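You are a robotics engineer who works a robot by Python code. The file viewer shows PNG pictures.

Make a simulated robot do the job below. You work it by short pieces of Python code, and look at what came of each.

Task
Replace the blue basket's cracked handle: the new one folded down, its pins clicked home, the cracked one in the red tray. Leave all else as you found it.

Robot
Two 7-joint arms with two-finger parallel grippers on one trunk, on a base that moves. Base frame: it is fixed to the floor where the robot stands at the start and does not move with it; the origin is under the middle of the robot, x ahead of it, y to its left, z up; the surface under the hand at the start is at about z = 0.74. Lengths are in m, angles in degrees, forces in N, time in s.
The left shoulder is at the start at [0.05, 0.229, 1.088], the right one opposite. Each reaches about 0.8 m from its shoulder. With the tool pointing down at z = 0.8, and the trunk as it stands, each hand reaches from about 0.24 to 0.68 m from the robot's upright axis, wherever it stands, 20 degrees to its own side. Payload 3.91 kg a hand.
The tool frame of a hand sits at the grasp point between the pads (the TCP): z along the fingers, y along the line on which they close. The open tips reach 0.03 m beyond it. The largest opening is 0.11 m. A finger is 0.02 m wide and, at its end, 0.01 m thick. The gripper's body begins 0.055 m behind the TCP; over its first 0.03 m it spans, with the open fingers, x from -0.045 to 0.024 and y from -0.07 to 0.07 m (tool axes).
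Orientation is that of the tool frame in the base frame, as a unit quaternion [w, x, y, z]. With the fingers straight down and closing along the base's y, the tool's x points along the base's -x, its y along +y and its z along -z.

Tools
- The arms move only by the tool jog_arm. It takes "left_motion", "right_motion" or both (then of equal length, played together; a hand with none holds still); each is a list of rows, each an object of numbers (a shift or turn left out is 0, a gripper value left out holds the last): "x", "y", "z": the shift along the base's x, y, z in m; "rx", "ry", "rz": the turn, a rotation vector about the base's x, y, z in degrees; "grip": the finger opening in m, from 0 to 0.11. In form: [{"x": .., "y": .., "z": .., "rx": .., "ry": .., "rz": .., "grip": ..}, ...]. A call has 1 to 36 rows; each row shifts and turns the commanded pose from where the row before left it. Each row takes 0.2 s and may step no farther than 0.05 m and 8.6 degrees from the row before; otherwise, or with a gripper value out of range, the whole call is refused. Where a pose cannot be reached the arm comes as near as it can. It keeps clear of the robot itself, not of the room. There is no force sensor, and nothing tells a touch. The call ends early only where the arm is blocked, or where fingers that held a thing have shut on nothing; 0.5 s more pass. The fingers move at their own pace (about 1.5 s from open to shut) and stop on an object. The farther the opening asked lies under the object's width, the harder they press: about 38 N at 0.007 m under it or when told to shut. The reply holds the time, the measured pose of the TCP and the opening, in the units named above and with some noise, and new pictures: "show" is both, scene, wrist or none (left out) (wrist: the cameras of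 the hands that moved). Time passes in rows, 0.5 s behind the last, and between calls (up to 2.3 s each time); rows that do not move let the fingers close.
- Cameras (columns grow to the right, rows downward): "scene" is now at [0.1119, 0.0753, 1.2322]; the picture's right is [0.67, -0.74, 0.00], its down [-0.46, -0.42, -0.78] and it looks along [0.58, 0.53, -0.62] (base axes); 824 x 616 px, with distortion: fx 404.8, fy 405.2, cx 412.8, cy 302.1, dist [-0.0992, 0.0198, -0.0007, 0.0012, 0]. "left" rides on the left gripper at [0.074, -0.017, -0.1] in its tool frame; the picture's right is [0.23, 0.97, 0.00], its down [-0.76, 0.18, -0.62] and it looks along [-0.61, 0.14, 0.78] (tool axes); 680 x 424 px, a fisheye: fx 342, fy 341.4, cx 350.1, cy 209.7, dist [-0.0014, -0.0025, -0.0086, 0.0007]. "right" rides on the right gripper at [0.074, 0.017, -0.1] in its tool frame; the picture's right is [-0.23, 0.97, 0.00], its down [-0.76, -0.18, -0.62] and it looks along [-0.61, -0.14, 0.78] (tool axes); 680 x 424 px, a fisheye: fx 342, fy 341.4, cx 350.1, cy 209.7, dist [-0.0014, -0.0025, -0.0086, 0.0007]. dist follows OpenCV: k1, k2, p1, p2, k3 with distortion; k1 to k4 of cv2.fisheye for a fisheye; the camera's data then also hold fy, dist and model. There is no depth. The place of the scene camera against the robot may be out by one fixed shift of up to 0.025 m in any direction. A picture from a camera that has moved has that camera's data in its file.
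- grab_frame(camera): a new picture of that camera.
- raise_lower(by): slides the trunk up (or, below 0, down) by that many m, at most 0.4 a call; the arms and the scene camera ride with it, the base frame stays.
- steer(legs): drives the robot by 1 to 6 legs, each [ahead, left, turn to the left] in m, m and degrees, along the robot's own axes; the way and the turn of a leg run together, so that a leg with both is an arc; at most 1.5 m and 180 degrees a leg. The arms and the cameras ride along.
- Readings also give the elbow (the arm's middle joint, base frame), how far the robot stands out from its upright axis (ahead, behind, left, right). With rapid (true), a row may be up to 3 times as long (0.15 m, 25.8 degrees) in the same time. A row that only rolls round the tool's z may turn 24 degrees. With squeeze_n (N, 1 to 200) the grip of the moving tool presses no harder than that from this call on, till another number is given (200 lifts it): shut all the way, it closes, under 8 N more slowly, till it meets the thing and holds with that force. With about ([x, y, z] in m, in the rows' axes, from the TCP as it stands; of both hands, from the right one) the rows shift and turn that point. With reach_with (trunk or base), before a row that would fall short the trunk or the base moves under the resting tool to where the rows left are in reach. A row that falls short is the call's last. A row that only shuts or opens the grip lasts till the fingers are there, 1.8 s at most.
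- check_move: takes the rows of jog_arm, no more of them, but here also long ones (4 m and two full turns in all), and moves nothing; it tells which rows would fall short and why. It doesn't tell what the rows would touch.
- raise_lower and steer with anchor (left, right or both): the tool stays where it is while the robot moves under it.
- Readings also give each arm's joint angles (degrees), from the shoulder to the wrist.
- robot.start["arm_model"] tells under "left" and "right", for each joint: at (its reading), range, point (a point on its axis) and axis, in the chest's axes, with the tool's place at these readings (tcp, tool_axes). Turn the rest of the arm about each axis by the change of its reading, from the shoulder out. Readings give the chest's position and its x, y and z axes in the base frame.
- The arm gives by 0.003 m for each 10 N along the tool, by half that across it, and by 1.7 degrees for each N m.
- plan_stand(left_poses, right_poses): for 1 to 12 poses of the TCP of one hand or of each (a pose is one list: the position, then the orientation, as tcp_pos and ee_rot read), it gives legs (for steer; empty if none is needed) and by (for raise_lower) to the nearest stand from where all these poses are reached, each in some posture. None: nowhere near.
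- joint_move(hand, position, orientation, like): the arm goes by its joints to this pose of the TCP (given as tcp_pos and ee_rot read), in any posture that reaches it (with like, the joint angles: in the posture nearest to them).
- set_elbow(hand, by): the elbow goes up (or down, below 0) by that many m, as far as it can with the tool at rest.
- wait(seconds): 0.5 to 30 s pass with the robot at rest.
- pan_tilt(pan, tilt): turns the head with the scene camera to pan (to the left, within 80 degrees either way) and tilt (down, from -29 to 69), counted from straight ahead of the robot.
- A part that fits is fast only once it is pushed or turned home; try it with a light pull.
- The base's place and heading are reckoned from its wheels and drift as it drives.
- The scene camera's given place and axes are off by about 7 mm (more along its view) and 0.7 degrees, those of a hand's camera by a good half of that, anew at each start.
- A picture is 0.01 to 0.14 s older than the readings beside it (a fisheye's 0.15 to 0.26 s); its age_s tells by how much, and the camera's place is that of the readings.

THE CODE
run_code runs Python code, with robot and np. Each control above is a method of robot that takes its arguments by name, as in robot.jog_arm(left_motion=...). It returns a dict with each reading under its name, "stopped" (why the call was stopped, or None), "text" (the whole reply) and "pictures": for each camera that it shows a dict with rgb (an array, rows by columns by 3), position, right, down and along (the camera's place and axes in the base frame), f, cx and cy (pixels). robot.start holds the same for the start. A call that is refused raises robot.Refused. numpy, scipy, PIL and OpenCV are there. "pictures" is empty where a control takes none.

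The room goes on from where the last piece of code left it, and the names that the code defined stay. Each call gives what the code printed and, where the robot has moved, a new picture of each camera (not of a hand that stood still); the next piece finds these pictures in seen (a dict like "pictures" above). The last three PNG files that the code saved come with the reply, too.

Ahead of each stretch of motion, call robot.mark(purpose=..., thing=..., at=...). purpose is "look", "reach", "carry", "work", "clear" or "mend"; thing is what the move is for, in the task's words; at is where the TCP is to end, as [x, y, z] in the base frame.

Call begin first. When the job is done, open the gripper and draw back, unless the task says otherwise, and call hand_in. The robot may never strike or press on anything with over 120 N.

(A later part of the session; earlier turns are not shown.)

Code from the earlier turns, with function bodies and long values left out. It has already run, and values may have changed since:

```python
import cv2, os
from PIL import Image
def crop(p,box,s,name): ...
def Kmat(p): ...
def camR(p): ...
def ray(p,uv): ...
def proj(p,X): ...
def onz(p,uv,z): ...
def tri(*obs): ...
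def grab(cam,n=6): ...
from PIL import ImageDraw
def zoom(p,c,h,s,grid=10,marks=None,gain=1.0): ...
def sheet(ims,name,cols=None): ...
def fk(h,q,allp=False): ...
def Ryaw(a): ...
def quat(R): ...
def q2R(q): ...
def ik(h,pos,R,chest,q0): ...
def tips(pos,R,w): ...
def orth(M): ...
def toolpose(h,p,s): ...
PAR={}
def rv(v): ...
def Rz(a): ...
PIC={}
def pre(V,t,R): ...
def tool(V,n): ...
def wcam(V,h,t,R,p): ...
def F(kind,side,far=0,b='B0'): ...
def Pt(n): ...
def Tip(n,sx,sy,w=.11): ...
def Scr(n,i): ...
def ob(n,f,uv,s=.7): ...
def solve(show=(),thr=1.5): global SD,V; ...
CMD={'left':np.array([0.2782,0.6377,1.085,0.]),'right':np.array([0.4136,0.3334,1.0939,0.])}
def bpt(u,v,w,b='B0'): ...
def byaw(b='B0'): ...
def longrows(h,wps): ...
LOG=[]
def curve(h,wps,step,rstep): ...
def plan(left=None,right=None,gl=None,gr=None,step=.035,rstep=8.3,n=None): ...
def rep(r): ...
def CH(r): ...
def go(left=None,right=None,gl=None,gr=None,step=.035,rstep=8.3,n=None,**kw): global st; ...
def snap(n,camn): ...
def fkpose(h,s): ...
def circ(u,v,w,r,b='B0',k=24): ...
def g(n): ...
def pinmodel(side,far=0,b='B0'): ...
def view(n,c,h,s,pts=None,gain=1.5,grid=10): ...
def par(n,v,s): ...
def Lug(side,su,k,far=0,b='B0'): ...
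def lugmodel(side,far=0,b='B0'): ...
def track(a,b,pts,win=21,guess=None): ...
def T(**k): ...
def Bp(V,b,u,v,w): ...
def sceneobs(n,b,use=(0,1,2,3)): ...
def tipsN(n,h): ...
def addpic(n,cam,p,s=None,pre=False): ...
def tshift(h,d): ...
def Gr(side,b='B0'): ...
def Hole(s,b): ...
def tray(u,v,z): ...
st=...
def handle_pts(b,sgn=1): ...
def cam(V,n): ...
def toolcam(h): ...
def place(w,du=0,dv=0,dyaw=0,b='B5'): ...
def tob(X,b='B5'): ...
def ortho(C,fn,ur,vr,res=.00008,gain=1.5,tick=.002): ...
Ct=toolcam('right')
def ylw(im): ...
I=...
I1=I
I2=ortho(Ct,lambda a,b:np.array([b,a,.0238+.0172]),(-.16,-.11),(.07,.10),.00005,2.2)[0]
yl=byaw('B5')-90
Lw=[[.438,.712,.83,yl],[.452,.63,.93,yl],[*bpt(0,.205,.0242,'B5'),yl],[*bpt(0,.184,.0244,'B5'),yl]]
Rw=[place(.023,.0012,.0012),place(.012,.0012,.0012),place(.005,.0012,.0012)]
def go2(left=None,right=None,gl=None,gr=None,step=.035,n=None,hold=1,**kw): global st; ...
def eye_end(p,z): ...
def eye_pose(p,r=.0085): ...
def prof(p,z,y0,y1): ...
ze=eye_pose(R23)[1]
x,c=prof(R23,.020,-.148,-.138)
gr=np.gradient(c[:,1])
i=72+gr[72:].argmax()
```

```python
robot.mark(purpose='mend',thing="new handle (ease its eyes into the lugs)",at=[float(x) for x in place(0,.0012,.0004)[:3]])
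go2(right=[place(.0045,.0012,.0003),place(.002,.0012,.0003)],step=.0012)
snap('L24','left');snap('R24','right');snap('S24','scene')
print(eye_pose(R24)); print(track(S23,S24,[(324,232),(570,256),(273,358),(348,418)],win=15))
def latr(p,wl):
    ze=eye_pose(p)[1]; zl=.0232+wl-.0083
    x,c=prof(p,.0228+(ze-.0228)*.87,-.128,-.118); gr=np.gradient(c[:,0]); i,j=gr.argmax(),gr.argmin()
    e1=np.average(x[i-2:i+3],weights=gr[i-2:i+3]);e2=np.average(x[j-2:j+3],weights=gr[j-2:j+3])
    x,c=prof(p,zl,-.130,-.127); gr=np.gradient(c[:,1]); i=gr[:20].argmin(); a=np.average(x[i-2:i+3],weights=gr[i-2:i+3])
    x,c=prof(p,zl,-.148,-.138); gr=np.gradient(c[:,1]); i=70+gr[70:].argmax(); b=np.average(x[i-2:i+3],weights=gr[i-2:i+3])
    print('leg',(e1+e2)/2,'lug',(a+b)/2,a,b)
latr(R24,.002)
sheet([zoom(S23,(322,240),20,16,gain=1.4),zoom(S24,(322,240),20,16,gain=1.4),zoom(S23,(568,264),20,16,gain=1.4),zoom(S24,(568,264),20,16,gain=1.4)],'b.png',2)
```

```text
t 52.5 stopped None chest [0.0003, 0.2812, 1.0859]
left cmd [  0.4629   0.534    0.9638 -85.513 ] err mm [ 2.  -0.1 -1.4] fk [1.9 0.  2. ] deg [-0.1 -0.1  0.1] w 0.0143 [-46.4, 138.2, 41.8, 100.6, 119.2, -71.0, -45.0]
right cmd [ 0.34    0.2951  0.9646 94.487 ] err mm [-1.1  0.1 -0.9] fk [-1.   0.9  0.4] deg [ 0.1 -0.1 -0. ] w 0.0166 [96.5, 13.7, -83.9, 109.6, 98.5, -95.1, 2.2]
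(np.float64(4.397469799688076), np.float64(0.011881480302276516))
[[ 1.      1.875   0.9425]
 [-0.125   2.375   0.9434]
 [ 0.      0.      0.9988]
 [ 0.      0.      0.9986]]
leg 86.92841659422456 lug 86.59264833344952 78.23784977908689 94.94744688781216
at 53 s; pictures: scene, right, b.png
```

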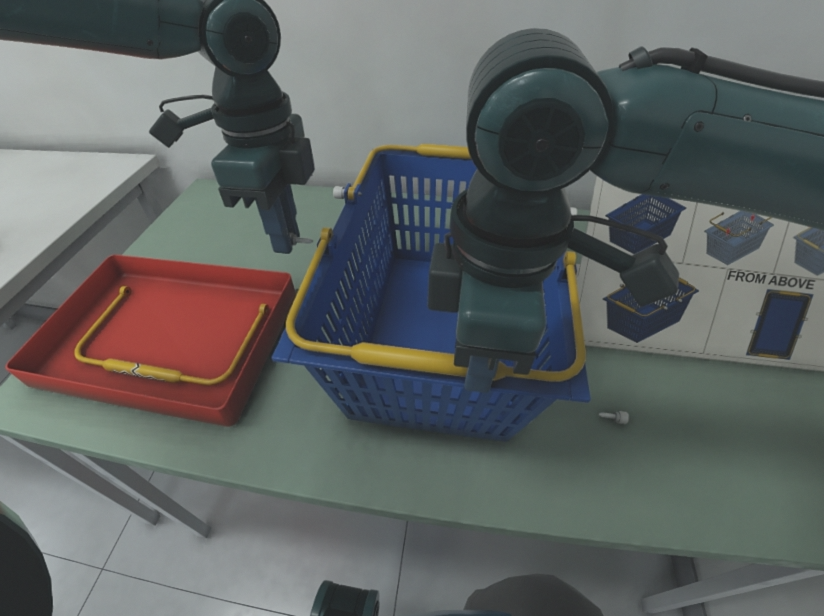

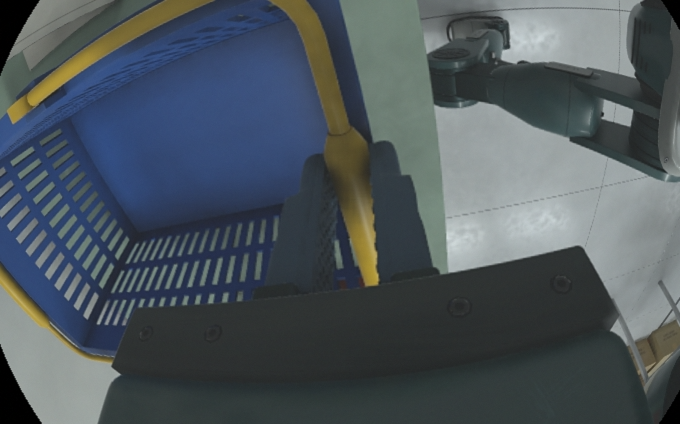

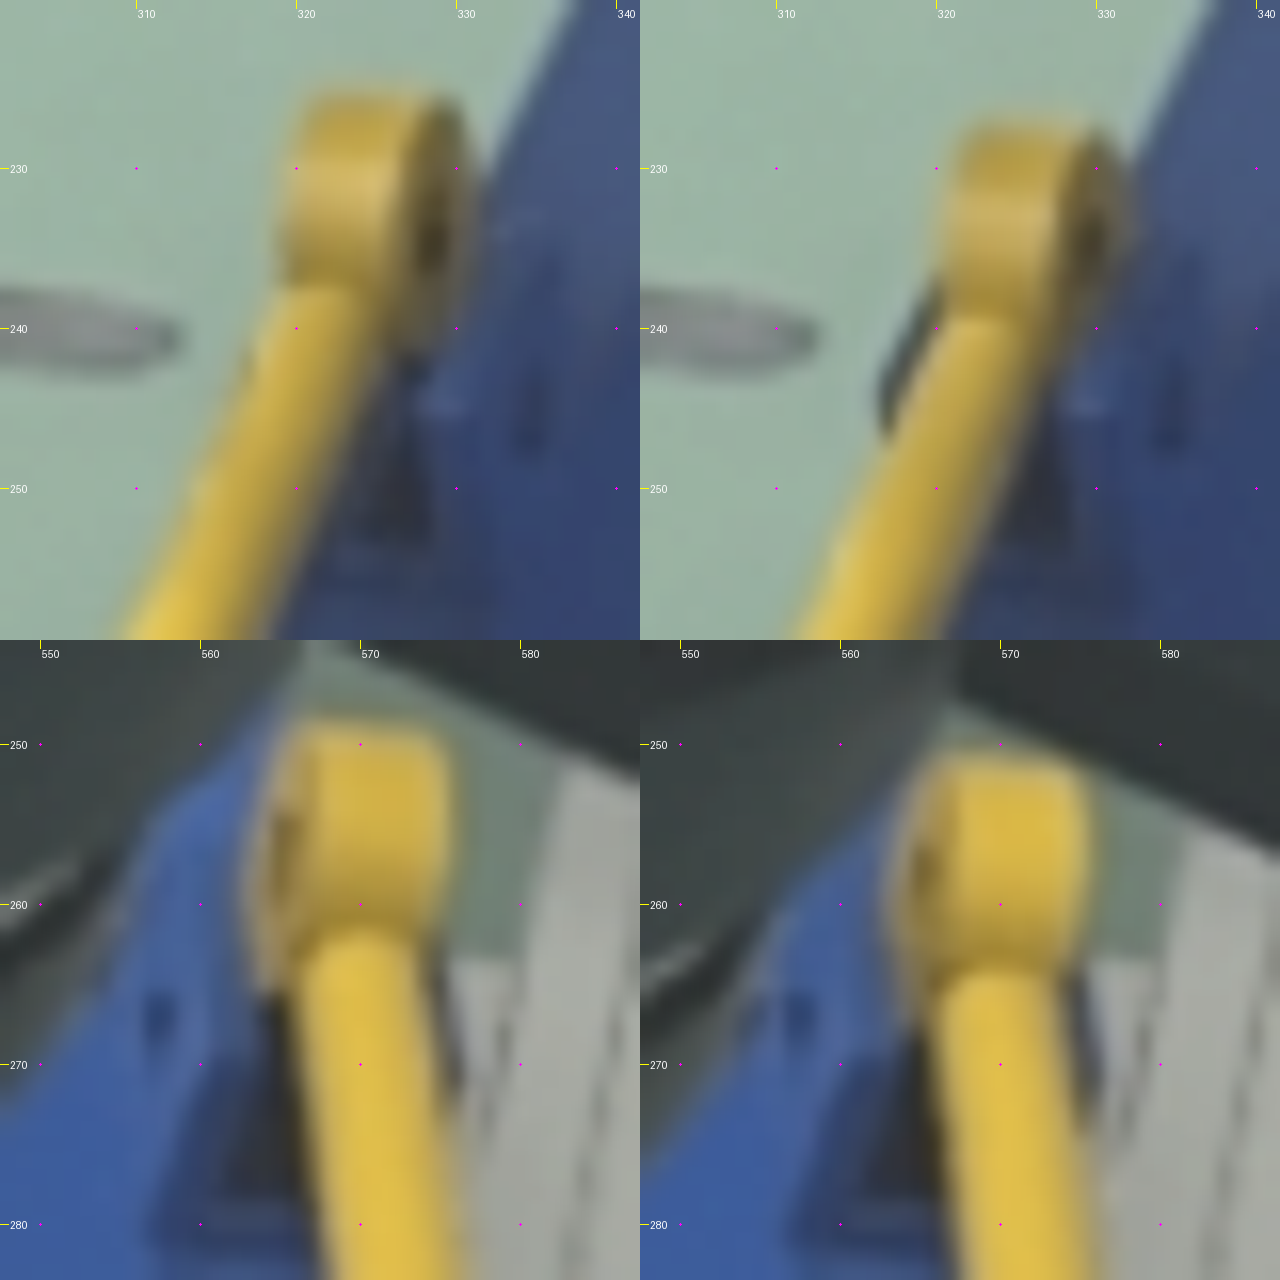

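```python
Ct['rgb']=R24['rgb']
I,im,us,vs=ortho(Ct,lambda a,b:np.array([b,a,.0252+.0102]),(-.02,.02),(.03,.075),.0001,1.8)
for j in(20,200,400):
    gr=np.gradient(im[j-10:j+10,:,1].astype(float).mean(0)); i=250+gr[250:].argmax(); print(vs[j],np.average(us[i-4:i+5],weights=gr[i-4:i+5]))
I1,im,us,vs=ortho(Ct,lambda a,b:np.array([b,a,.0228]),(-.02,.02),(.025,.07),.0001,1.8)
for j in(30,150,300):
    gr=np.gradient(im[j-10:j+10,:,0].astype(float).mean(0)[:260]); i=gr.argmax();k=gr.argmin(); print('bar',vs[j],us[i],us[k],(us[i]+us[k])/2)
I2=ortho(Ct,lambda a,b:np.array([b,a,.0169]),(-.17,-.11),(.072,.10),.00006,1.8)[0]
sheet([I,I1,I2],'a.png',1)
```

```text
0.03199999999999999 0.010908072916666482
0.04999999999999988 0.010795722356739122
0.06999999999999976 0.0017999999999998106
bar 0.027999999999999983 -0.004200000000000096 0.004099999999999854 -5.000000000012113e-05
bar 0.03999999999999991 -0.004100000000000097 0.003999999999999854 -5.000000000012113e-05
bar 0.05499999999999982 -0.004200000000000096 0.004099999999999854 -5.000000000012113e-05
at 53 s; pictures: a.png
```

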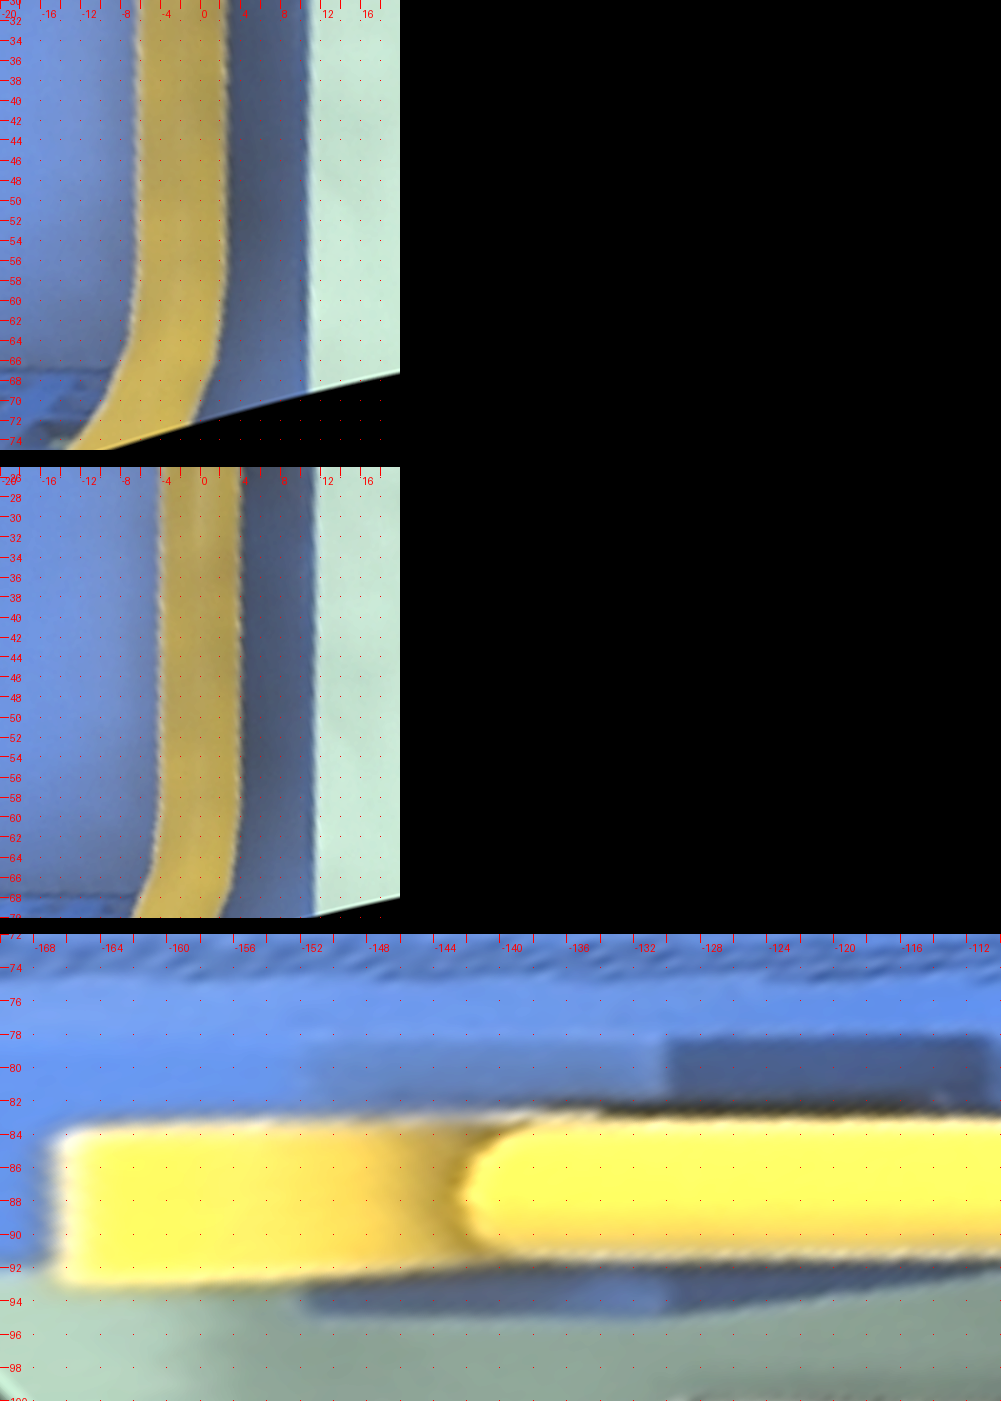

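```python
robot.mark(purpose='carry',thing="new handle (seat it, folded down)",at=[float(x) for x in place(0,.0014,.0005)[:3]])
Rb=Rz(V['B5'][3]); d=Rb@np.array([-.0015,.0002,-.0019]); PITCH=Rb@np.array([0,4.4,0])
rows=[]
for fxy,fz,fr in((.7,.1,.15),(.3,.3,.3),(0,.3,.3),(0,.3,.25)):
    rows.append(dict(x=float(d[0]*fxy),y=float(d[1]*fxy),z=float(d[2]*fz),rx=float(PITCH[0]*fr),ry=float(PITCH[1]*fr)))
st=robot.jog_arm(right_motion=rows+[{'x':0.0}],about=[0,0,-.0228])
a=np.array([0,0,-.0228]); CMD['right'][:3]+=d+a-rv(np.radians(PITCH))@a; rep(st)
snap('L25','left');snap('R25','right');snap('S25','scene')
print(eye_pose(R25))
sheet([zoom(S10,(322,243),18,16,gain=1.4),zoom(S25,(322,243),18,16,gain=1.4),zoom(S16,(568,268),18,16,gain=1.4),zoom(S25,(568,268),18,16,gain=1.4)],'b.png',2)
print(track(S16,S25,[(273,358),(588,398),(299,341),(353,353),(572,375),(567,268)],win=15))
```

```text
t 53.7 stopped None chest [0.0003, 0.2812, 1.0859]
left cmd [  0.4629   0.534    0.9638 -85.513 ] err mm [ 2.  -0.2 -1.5] fk [1.9 0.  2. ] deg [-0.1 -0.1  0.1] w 0.0143 [-46.4, 138.2, 41.8, 100.6, 119.2, -71.0, -45.0]
right cmd [ 0.3403  0.2954  0.9626 94.487 ] err mm [-1.7  0.3 -1.4] fk [-1.8  1.2  1.1] deg [-0.2  4.3  0.1] w 0.0166 [95.2, 13.5, -83.3, 107.0, 101.5, -95.9, 0.1]
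(np.float64(4.397469799688076), np.float64(0.011881480302276516))
[[-0.5    -1.      0.9916]
 [ 0.5    -0.875   0.9657]
 [-0.75   -0.25    0.9979]
 [-0.25   -0.125   0.9969]
 [ 1.125   0.5     0.9814]
 [ 1.     -0.5     0.9763]]
at 54 s; pictures: scene, right, b.png
```

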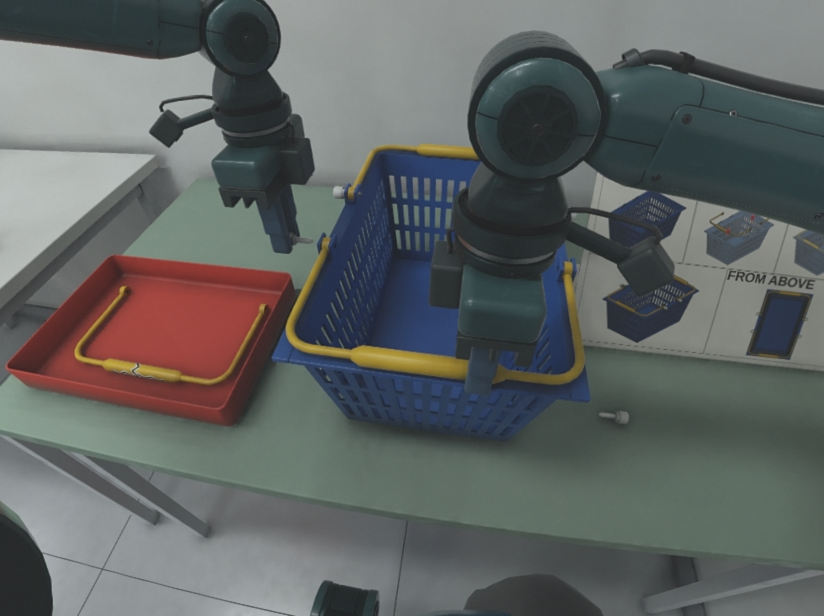

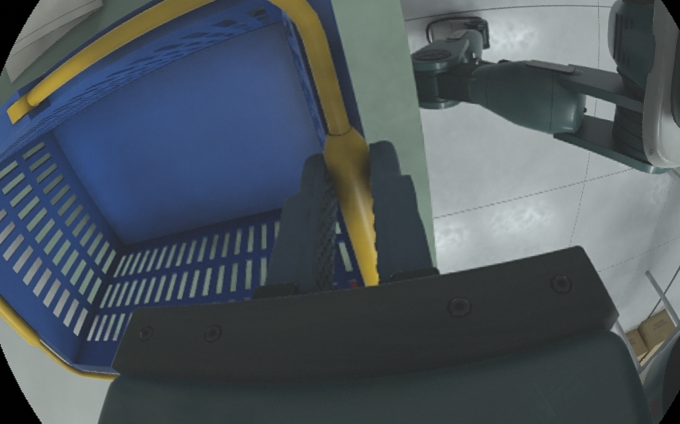

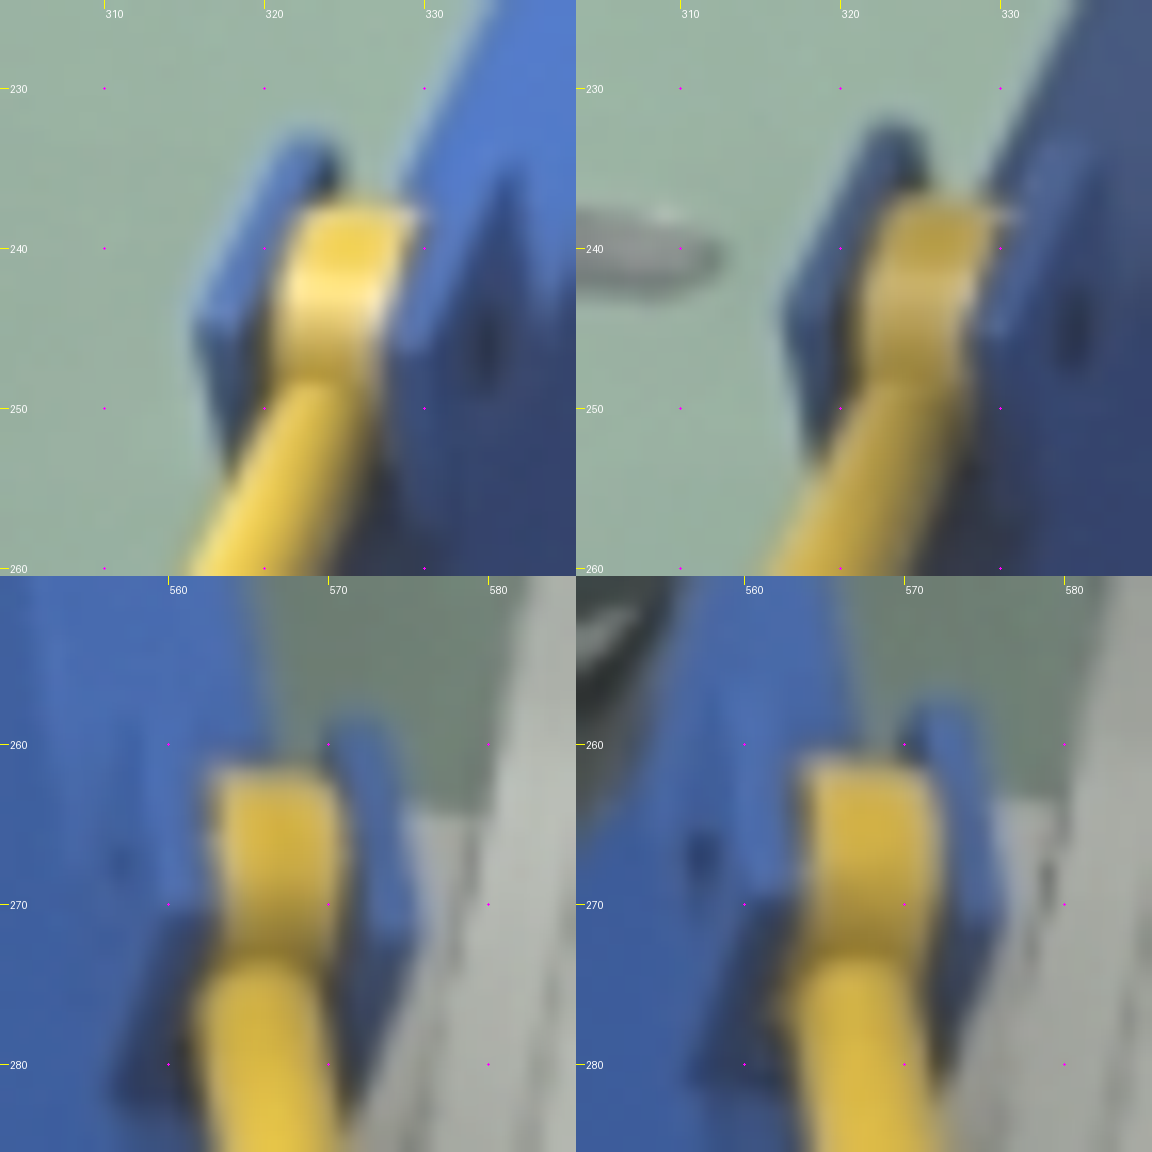

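```python
def transfer(src,dst,b,items,win=21,sig=.5):
    # items: (feature maker, uv in src); template-track into dst
    Cs,Cd=cam(V,src),cam(V,dst)
    gs=[proj(Cd,mk(b)(V)) for mk,uv in items]
    t=track(PIC[src]['p'],PIC[dst]['p'],[uv for mk,uv in items],win=win,guess=gs); print(dst,t.round(2).tolist())
    for (mk,uv),d in zip(items,t):
        if d[2]>.85: ob(dst,mk(b),np.array(uv)+d[:2],sig)
IL9=[(lambda b:F('rim',1,0,b),(93.8,173.6)),(lambda b:F('rim',1,1,b),(637.4,267.6)),(lambda b:F('head',1,1,b),(526.2,247.2)),(lambda b:F('bot',1,0,b),(240,110.6))]
ob('L9',F('bot',1,0,'B2'),(240,110.6))
def loose(n): 
    if PIC[n]['cam']=='scene': par('n_'+n,np.zeros(6),np.array([.0015]*3+[.001]*3))
    else: PAR['n_'+n][2]=np.array([.002]*3+[.002]*3)
loose('L25');loose('S25')
transfer('L9','L25','B5',IL9,15); sceneobs('S25','B5',(0,1,2,3))
def shank(p,x0,x1,yc,dark=True):
    out=[]
    im=p['rgb'].astype(float); s=im[...,1]-(im[...,0]+im[...,2])/2   # green excess of the table
    for x in range(x0,x1):
        ys=np.arange(int(yc)-6,int(yc)+7); col=s[ys,x]; bg=(col[:2].mean()+col[-2:].mean())/2; w=np.clip(bg-col-1.5,0,None)
        out.append((x,(ys*w).sum()/max(w.sum(),1e-6),w.sum()))
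    return np.array(out)
for p,x0,x1,yc in((S9,295,311,243),(S25,300,316,240)):
    o=shank(p,x0,x1,yc); print(o.round(2).tolist()); k=o[:,2]>o[:,2].max()*.5; print(np.polyfit(o[k,0]-x0,o[k,1],1))
sheet([zoom(S9,(303,243),(20,12),30,gain=1.4),zoom(S25,(308,240),(20,12),30,gain=1.4)],'a.png',1)
print(track(L9,L25,[(368,150),(364,180),(360,200),(362,224)],win=13))
solve(['B0','B2','B5','n_L9','n_L25','n_S25'])
```

```text
L25 [[-4.08, -5.13, 0.89], [1.9, -0.81, 1.0], [2.17, -2.24, 0.99], [-1.72, -3.16, 0.99]]
[[-2.125   0.25    0.9779]
 [-0.875   1.5     0.955 ]
 [-1.625   0.375   0.992 ]
 [-1.     -0.75    0.9874]]
[[295.0, 242.56, 40.5], [296.0, 242.76, 45.5], [297.0, 242.76, 46.25], [298.0, 242.83, 49.0], [299.0, 242.87, 43.62], [300.0, 243.03, 44.0], [301.0, 243.06, 45.25], [302.0, 243.18, 49.0], [303.0, 243.28, 44.0], [304.0, 243.4, 51.0], [305.0, 243.49, 47.12], [306.0, 243.39, 42.0], [307.0, 243.64, 33.75], [308.0, 243.7, 19.88], [309.0, 244.0, 5.38], [310.0, 0.0, 0.0]]
[  0.0842 242.5922]
[[300.0, 239.4, 41.38], [301.0, 239.91, 46.0], [302.0, 240.05, 50.0], [303.0, 240.18, 54.62], [304.0, 240.24, 52.0], [305.0, 240.37, 48.5], [306.0, 240.4, 50.5], [307.0, 240.57, 48.0], [308.0, 240.71, 48.12], [309.0, 240.6, 43.0], [310.0, 240.51, 31.75], [311.0, 240.59, 26.5], [312.0, 240.6, 10.5], [313.0, 240.5, 0.75], [314.0, 0.0, 0.0], [315.0, 245.0, 0.38]]
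[  0.102  239.7577]
[[ 0.625   9.375   0.8661]
 [ 0.625   1.875   0.8197]
 [ 0.      2.5     0.9713]
 [-0.5    -4.125   0.827 ]]
res S3 [509.  440.3] [-1.8 -0. ]
rms 0.363066926884231
B0 [0.4786 0.3506 0.9394 0.082 ] [0.0004 0.0003 0.0006 0.0012]
B2 [0.4779 0.3532 0.9413 0.0843] [0.0004 0.0004 1.     0.0016]
B5 [0.4773 0.3506 0.9413 0.0785] [0.0003 0.0003 1.     0.0012]
n_L9 [ 0.0006 -0.0007  0.0001 -0.0005 -0.0013 -0.0013] [0.0007 0.0006 0.0004 0.003  0.0022 0.0022]
n_L25 [-0.0004 -0.001  -0.0017  0.0001 -0.     -0.001 ] [0.0005 0.0005 0.0003 0.0018 0.0015 0.0014]
n_S25 [ 0.0004 -0.0007  0.0001 -0.0001  0.0001 -0.0001] [0.0006 0.0006 0.0007 0.0009 0.0009 0.0009]
at 54 s; pictures: a.png
```

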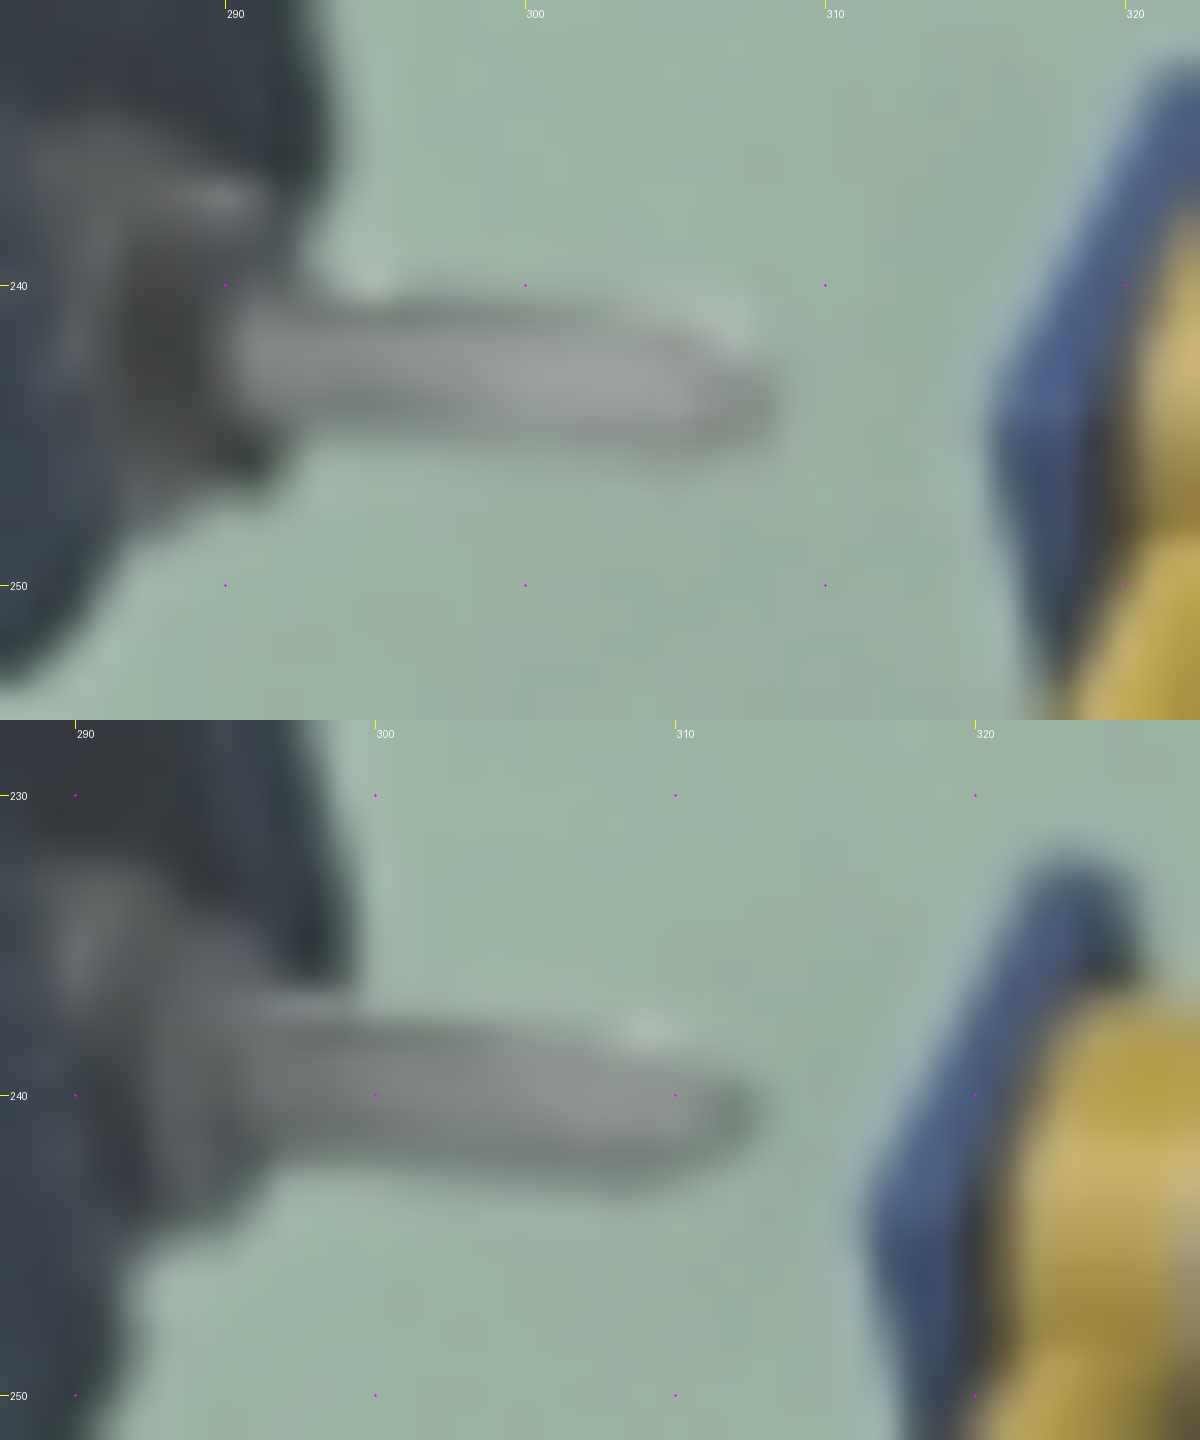

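```python
def pinpos(sn,wn,uv,b):
    t,R=tool(V,wn); C=cam(V,sn); d=ray(C,uv); o=C['position']; X=o+d*((t-o)@R[:,1])/(d@R[:,1])
    return 'basket',tob(X,b)*1000,'tool',R.T@(X-t)*1000,'tcp',tob(t,b)*1000,'axis',R[:,0]@Rz(V[b][3])
print(pinpos('S9','L9',(308.6,243.75),'B2'));print(pinpos('S25','L25',(313,240.95),'B5'))
for sn,uv,b in(('S9',(333.6,245.8),'B2'),('S25',(334.6,245.2),'B5')): print(proj(cam(V,sn),bpt(0,.1238,0,b)),uv)
print(track(S9,S25,[(320,238),(317,246),(334,245)],win=11))
ims=[]
for n,b in(('L9','B2'),('L25','B5')):
    ims.append(ortho(cam(V,n),lambda a,c:bpt(a,.1404,-c,b),(-.005,.02),(-.012,.016),.00004,2.2)[0])
sheet(ims,'a.png')
```

```text
('basket', array([  0.5646, 152.9542,  -1.0806]), 'tool', array([-33.7065,  -0.    ,  27.2291]), 'tcp', array([  0.591 , 186.6827,  26.1212]), 'axis', array([ 0.002 ,  1.    , -0.0008]))
('basket', array([  1.6613, 148.6733,   1.7236]), 'tool', array([-34.2312,  -0.    ,  22.9159]), 'tcp', array([  1.5027, 182.9113,  24.6289]), 'axis', array([-0.0033,  1.    , -0.0003]))
[332.8256 245.6017] (333.6, 245.8)
[333.7966 245.0949] (334.6, 245.2)
[[ 0.875  -0.375   0.9907]
 [ 0.875  -0.25    0.989 ]
 [ 1.125  -0.75    0.9672]]
at 54 s; pictures: a.png
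```

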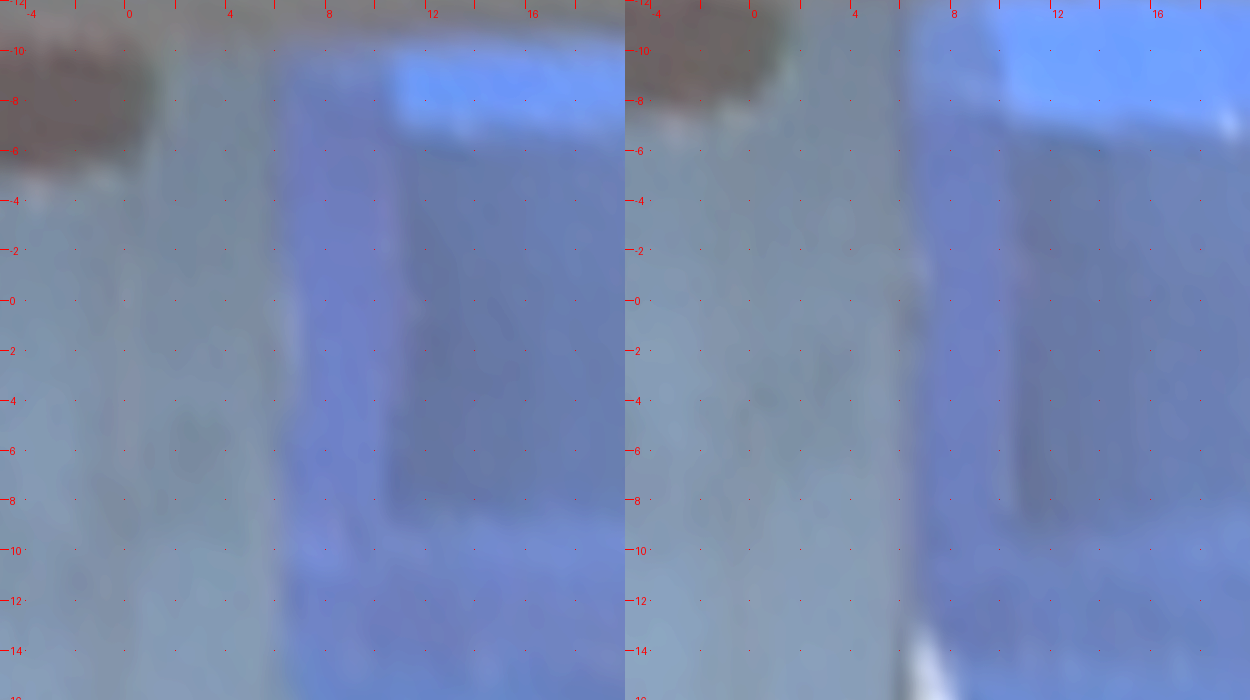

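```python
def bshift(h,du=0,dv=0,dw=0,b='B5'): c=CMD[h].copy(); c[:3]+=Rz(V[b][3])@np.array([du,dv,dw]); return c
robot.mark(purpose='work',thing="left pin (push it through lug and eye)",at=bshift('left',-.0015,-.021,-.0026)[:3].tolist())
go2(left=[bshift('left',-.0015,-.0025,-.0026)],step=.01)
snap('L26','left');snap('S26','scene');loose('L26');loose('S26')
transfer('L9','L26','B5',IL9,15); sceneobs('S26','B5',(0,1,2,3))
solve(['B5','n_L26','n_S26'])
o=shank(S26,302,317,243); print(o.round(2).tolist())
sheet([zoom(S9,(313,243),(25,12),28,gain=1.4),zoom(S26,(314,243),(25,12),28,gain=1.4)],'a.png',1)
sheet([ortho(cam(V,n),lambda a,c:bpt(a,.1404,-c,b),(-.005,.02),(-.012,.016),.00004,2.2)[0] for n,b in(('L9','B2'),('L26','B5'))],'b.png')
k=(o[:,0]>303)&(o[:,0]<313); y=o[k,1].mean()+.088*(315.4-o[k,0].mean()); print(y,pinpos('S26','L26',(315.4,y),'B5'))
```

```text
t 54.1 stopped None chest [0.0003, 0.2811, 1.0859]
left cmd [  0.4616   0.5314   0.9612 -85.513 ] err mm [ 1.4  0.7 -2. ] fk [1.  0.1 0.5] deg [ 0.1 -0.1  0.1] w 0.0143 [-46.7, 138.4, 41.7, 101.2, 119.0, -70.5, -44.4]
right cmd [ 0.3403  0.2954  0.9626 94.487 ] err mm [-1.6  0.3 -1.6] fk [-1.5  1.   0.6] deg [-0.2  4.3 -0.1] w 0.0166 [95.2, 13.5, -83.4, 107.0, 101.4, -95.9, 0.1]
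L26 [[-4.41, -5.7, 0.87], [3.29, -0.68, 1.0], [4.17, -2.47, 0.99], [-1.15, -4.15, 0.96]]
[[-2.125   0.25    0.9784]
 [-0.875   1.5     0.9551]
 [-1.625   0.25    0.9918]
 [-1.     -0.625   0.9897]]
res S3 [509.  440.3] [-1.8 -0. ]
rms 0.3598557068537342
B5 [0.4772 0.3506 0.9413 0.0787] [0.0003 0.0003 1.     0.0011]
n_L26 [ 0.0016  0.0005  0.0015 -0.0009 -0.0014 -0.0005] [0.0005 0.0004 0.0003 0.0017 0.0015 0.0014]
n_S26 [ 0.0004 -0.0006  0.0001 -0.0001  0.0001 -0.0001] [0.0006 0.0006 0.0007 0.0009 0.0009 0.0009]
[[302.0, 242.84, 39.5], [303.0, 243.16, 48.5], [304.0, 243.24, 48.5], [305.0, 243.4, 47.5], [306.0, 243.42, 48.5], [307.0, 243.62, 43.5], [308.0, 243.5, 46.0], [309.0, 243.67, 42.5], [310.0, 243.78, 44.5], [311.0, 243.98, 42.0], [312.0, 243.88, 33.0], [313.0, 243.85, 24.5], [314.0, 243.83, 17.88], [315.0, 243.99, 9.25], [316.0, 244.61, 23.25]]
244.26023677319492 ('basket', array([  1.3448, 146.4356,  -2.5034]), 'tool', array([-35.3955,  -0.    ,  26.3289]), 'tcp', array([  1.252 , 181.8297,  23.8272]), 'axis', array([-0.0027,  1.    ,  0.    ]))
at 54 s; pictures: scene, left, a.png, b.png
```

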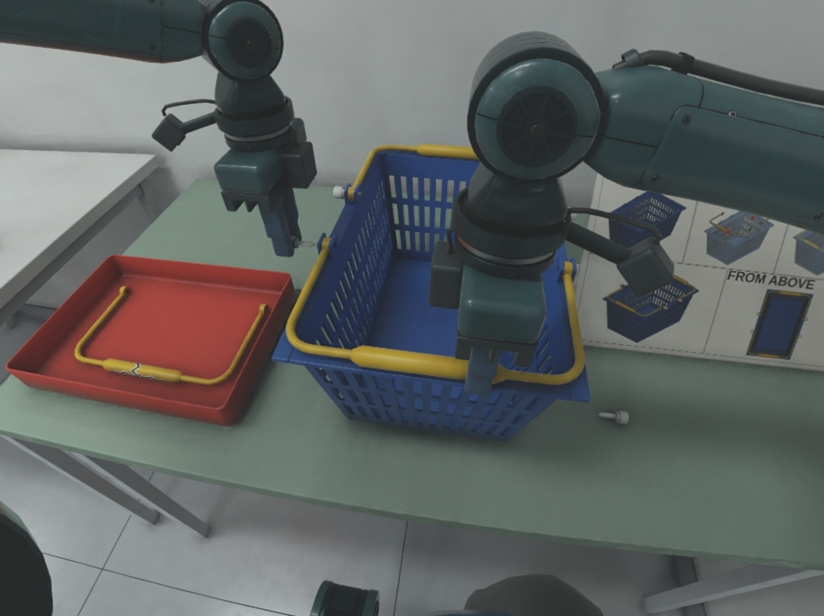

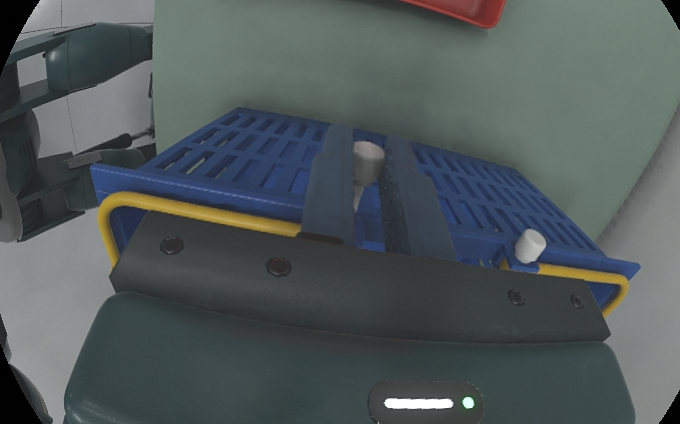

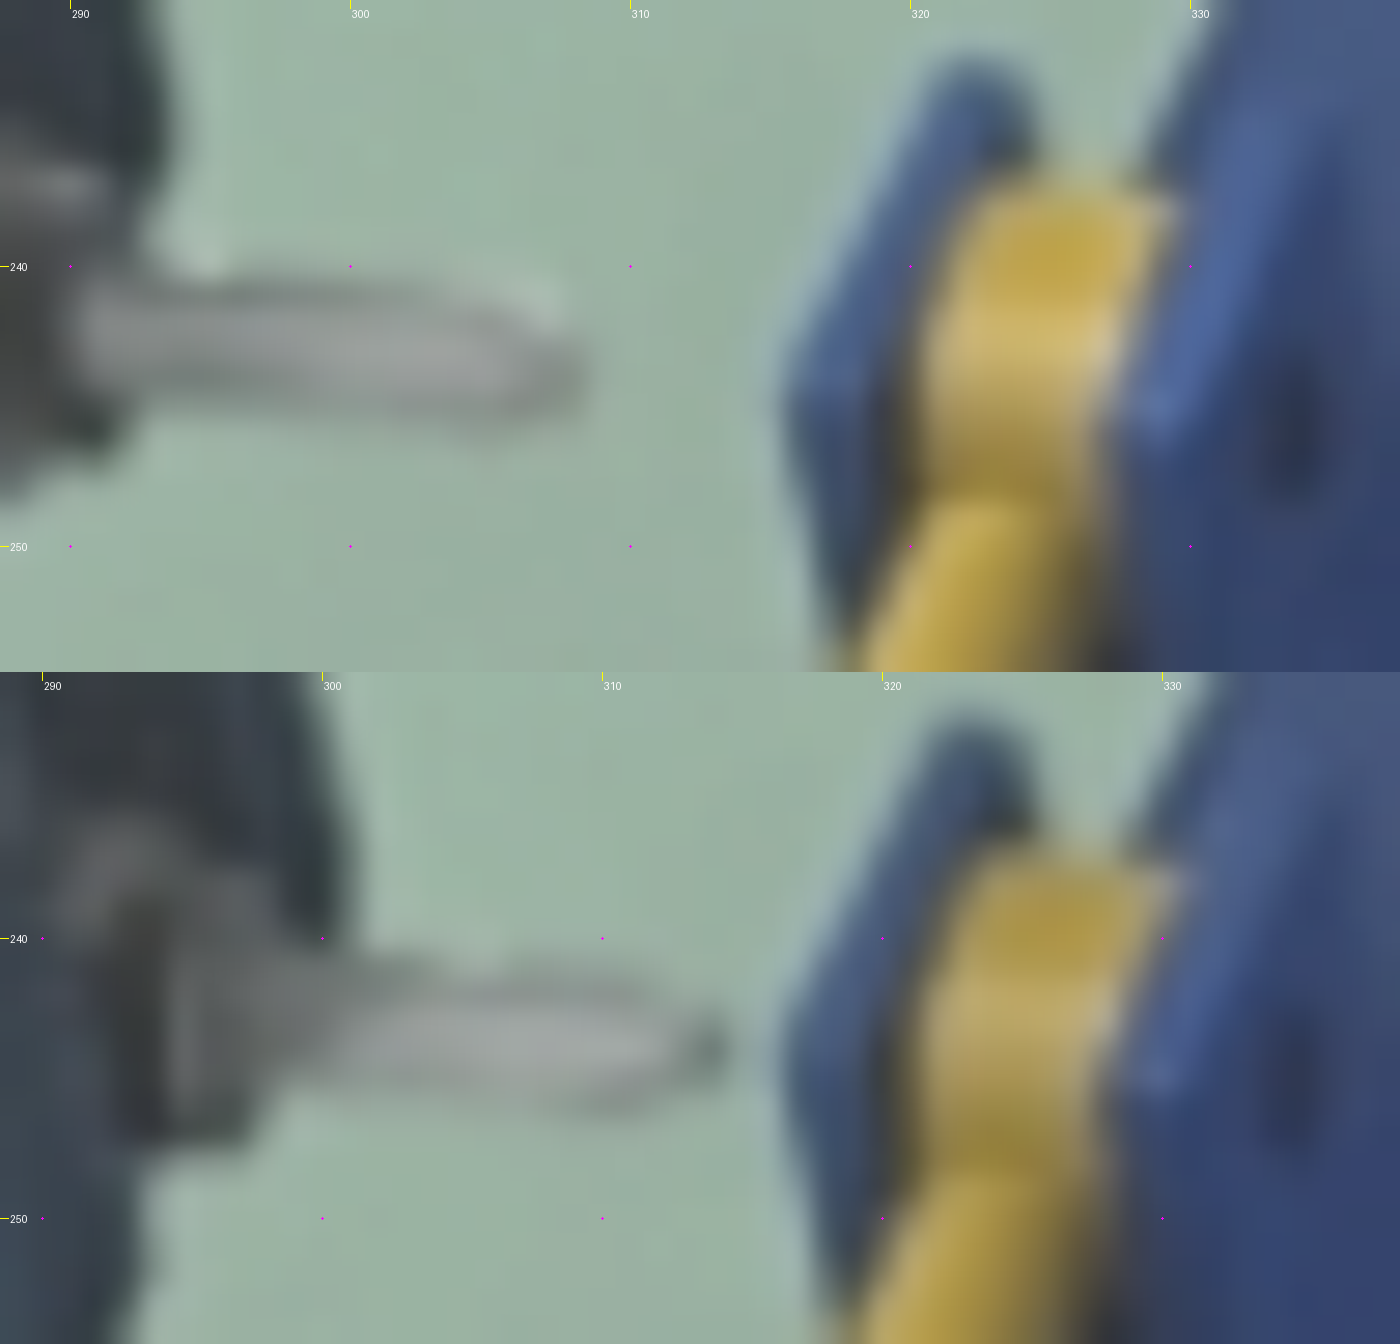

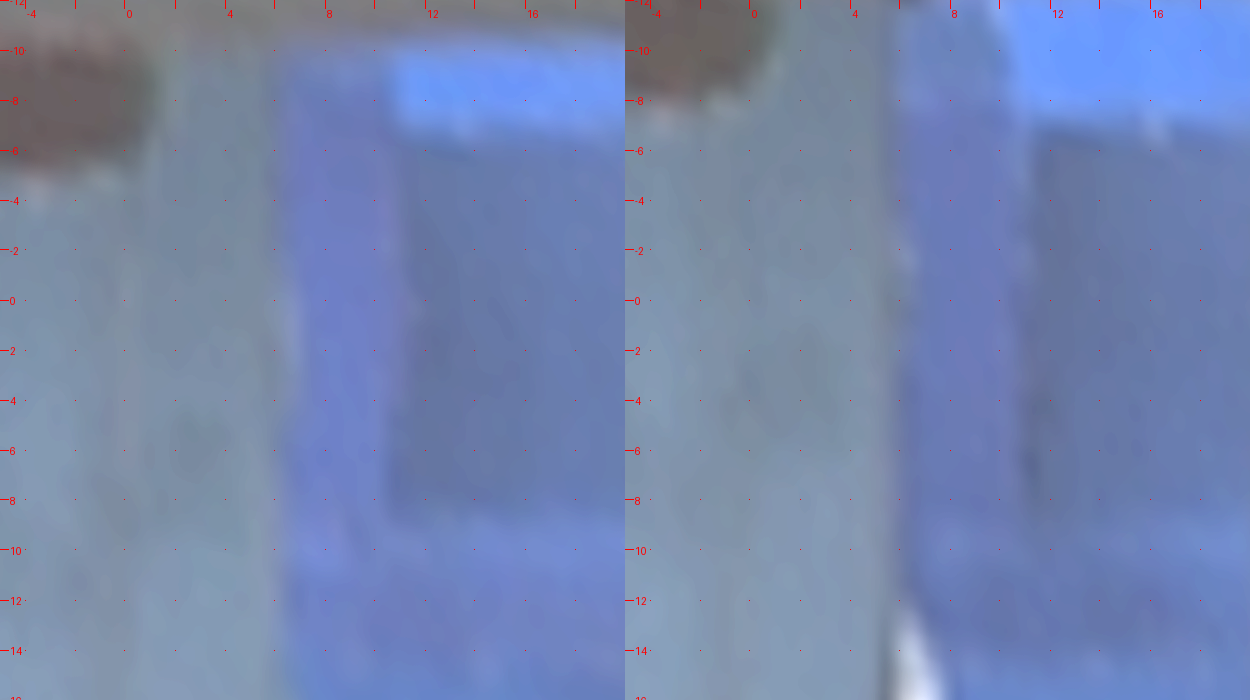

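```python
snap('L26b','left'); print(track(L26,L26b,[(530,245),(92,168),(640,267)],win=15))
go2(left=[bshift('left',0,-.016,0)],step=.0025,hold=0)
snap('L27','left');snap('S27','scene');snap('R27','right')
print(track(S26,S27,[(273,358),(588,398),(339,192),(348,418),(567,268),(326,243)],win=13))
sheet([zoom(S26,(318,243),(25,15),16,gain=1.4),zoom(S27,(318,243),(25,15),16,gain=1.4),zoom(L8,(360,195),(57,60),7,gain=1.8),zoom(L27,(360,195),(57,60),7,gain=1.8)],'a.png',2)
```

```text
[[0.     0.     0.9992]
 [0.     0.     0.9993]
 [0.     0.     0.9994]]
t 56.0 stopped None chest [0.0002, 0.2813, 1.0859]
left cmd [  0.4628   0.5154   0.9612 -85.513 ] err mm [ 1.3  0.3 -0.5] fk [ 0.5 -0.3  1.3] deg [0.  0.  0.1] w 0.0143 [-47.3, 140.7, 42.7, 101.1, 119.8, -70.0, -42.6]
right cmd [ 0.3403  0.2954  0.9626 94.487 ] err mm [-1.7  0.3 -1.5] fk [-1.5  1.   0.6] deg [-0.2  4.4 -0.2] w 0.0166 [95.2, 13.5, -83.4, 107.0, 101.4, -95.9, 0.2]
[[ 1.625   0.875   0.9858]
 [ 2.25    0.      0.9924]
 [ 0.625   0.375   0.9856]
 [ 1.375   0.875   0.9939]
 [ 0.625   0.      0.9795]
 [ 0.875  -0.125   0.8888]]
at 56 s; pictures: scene, left, a.png
```

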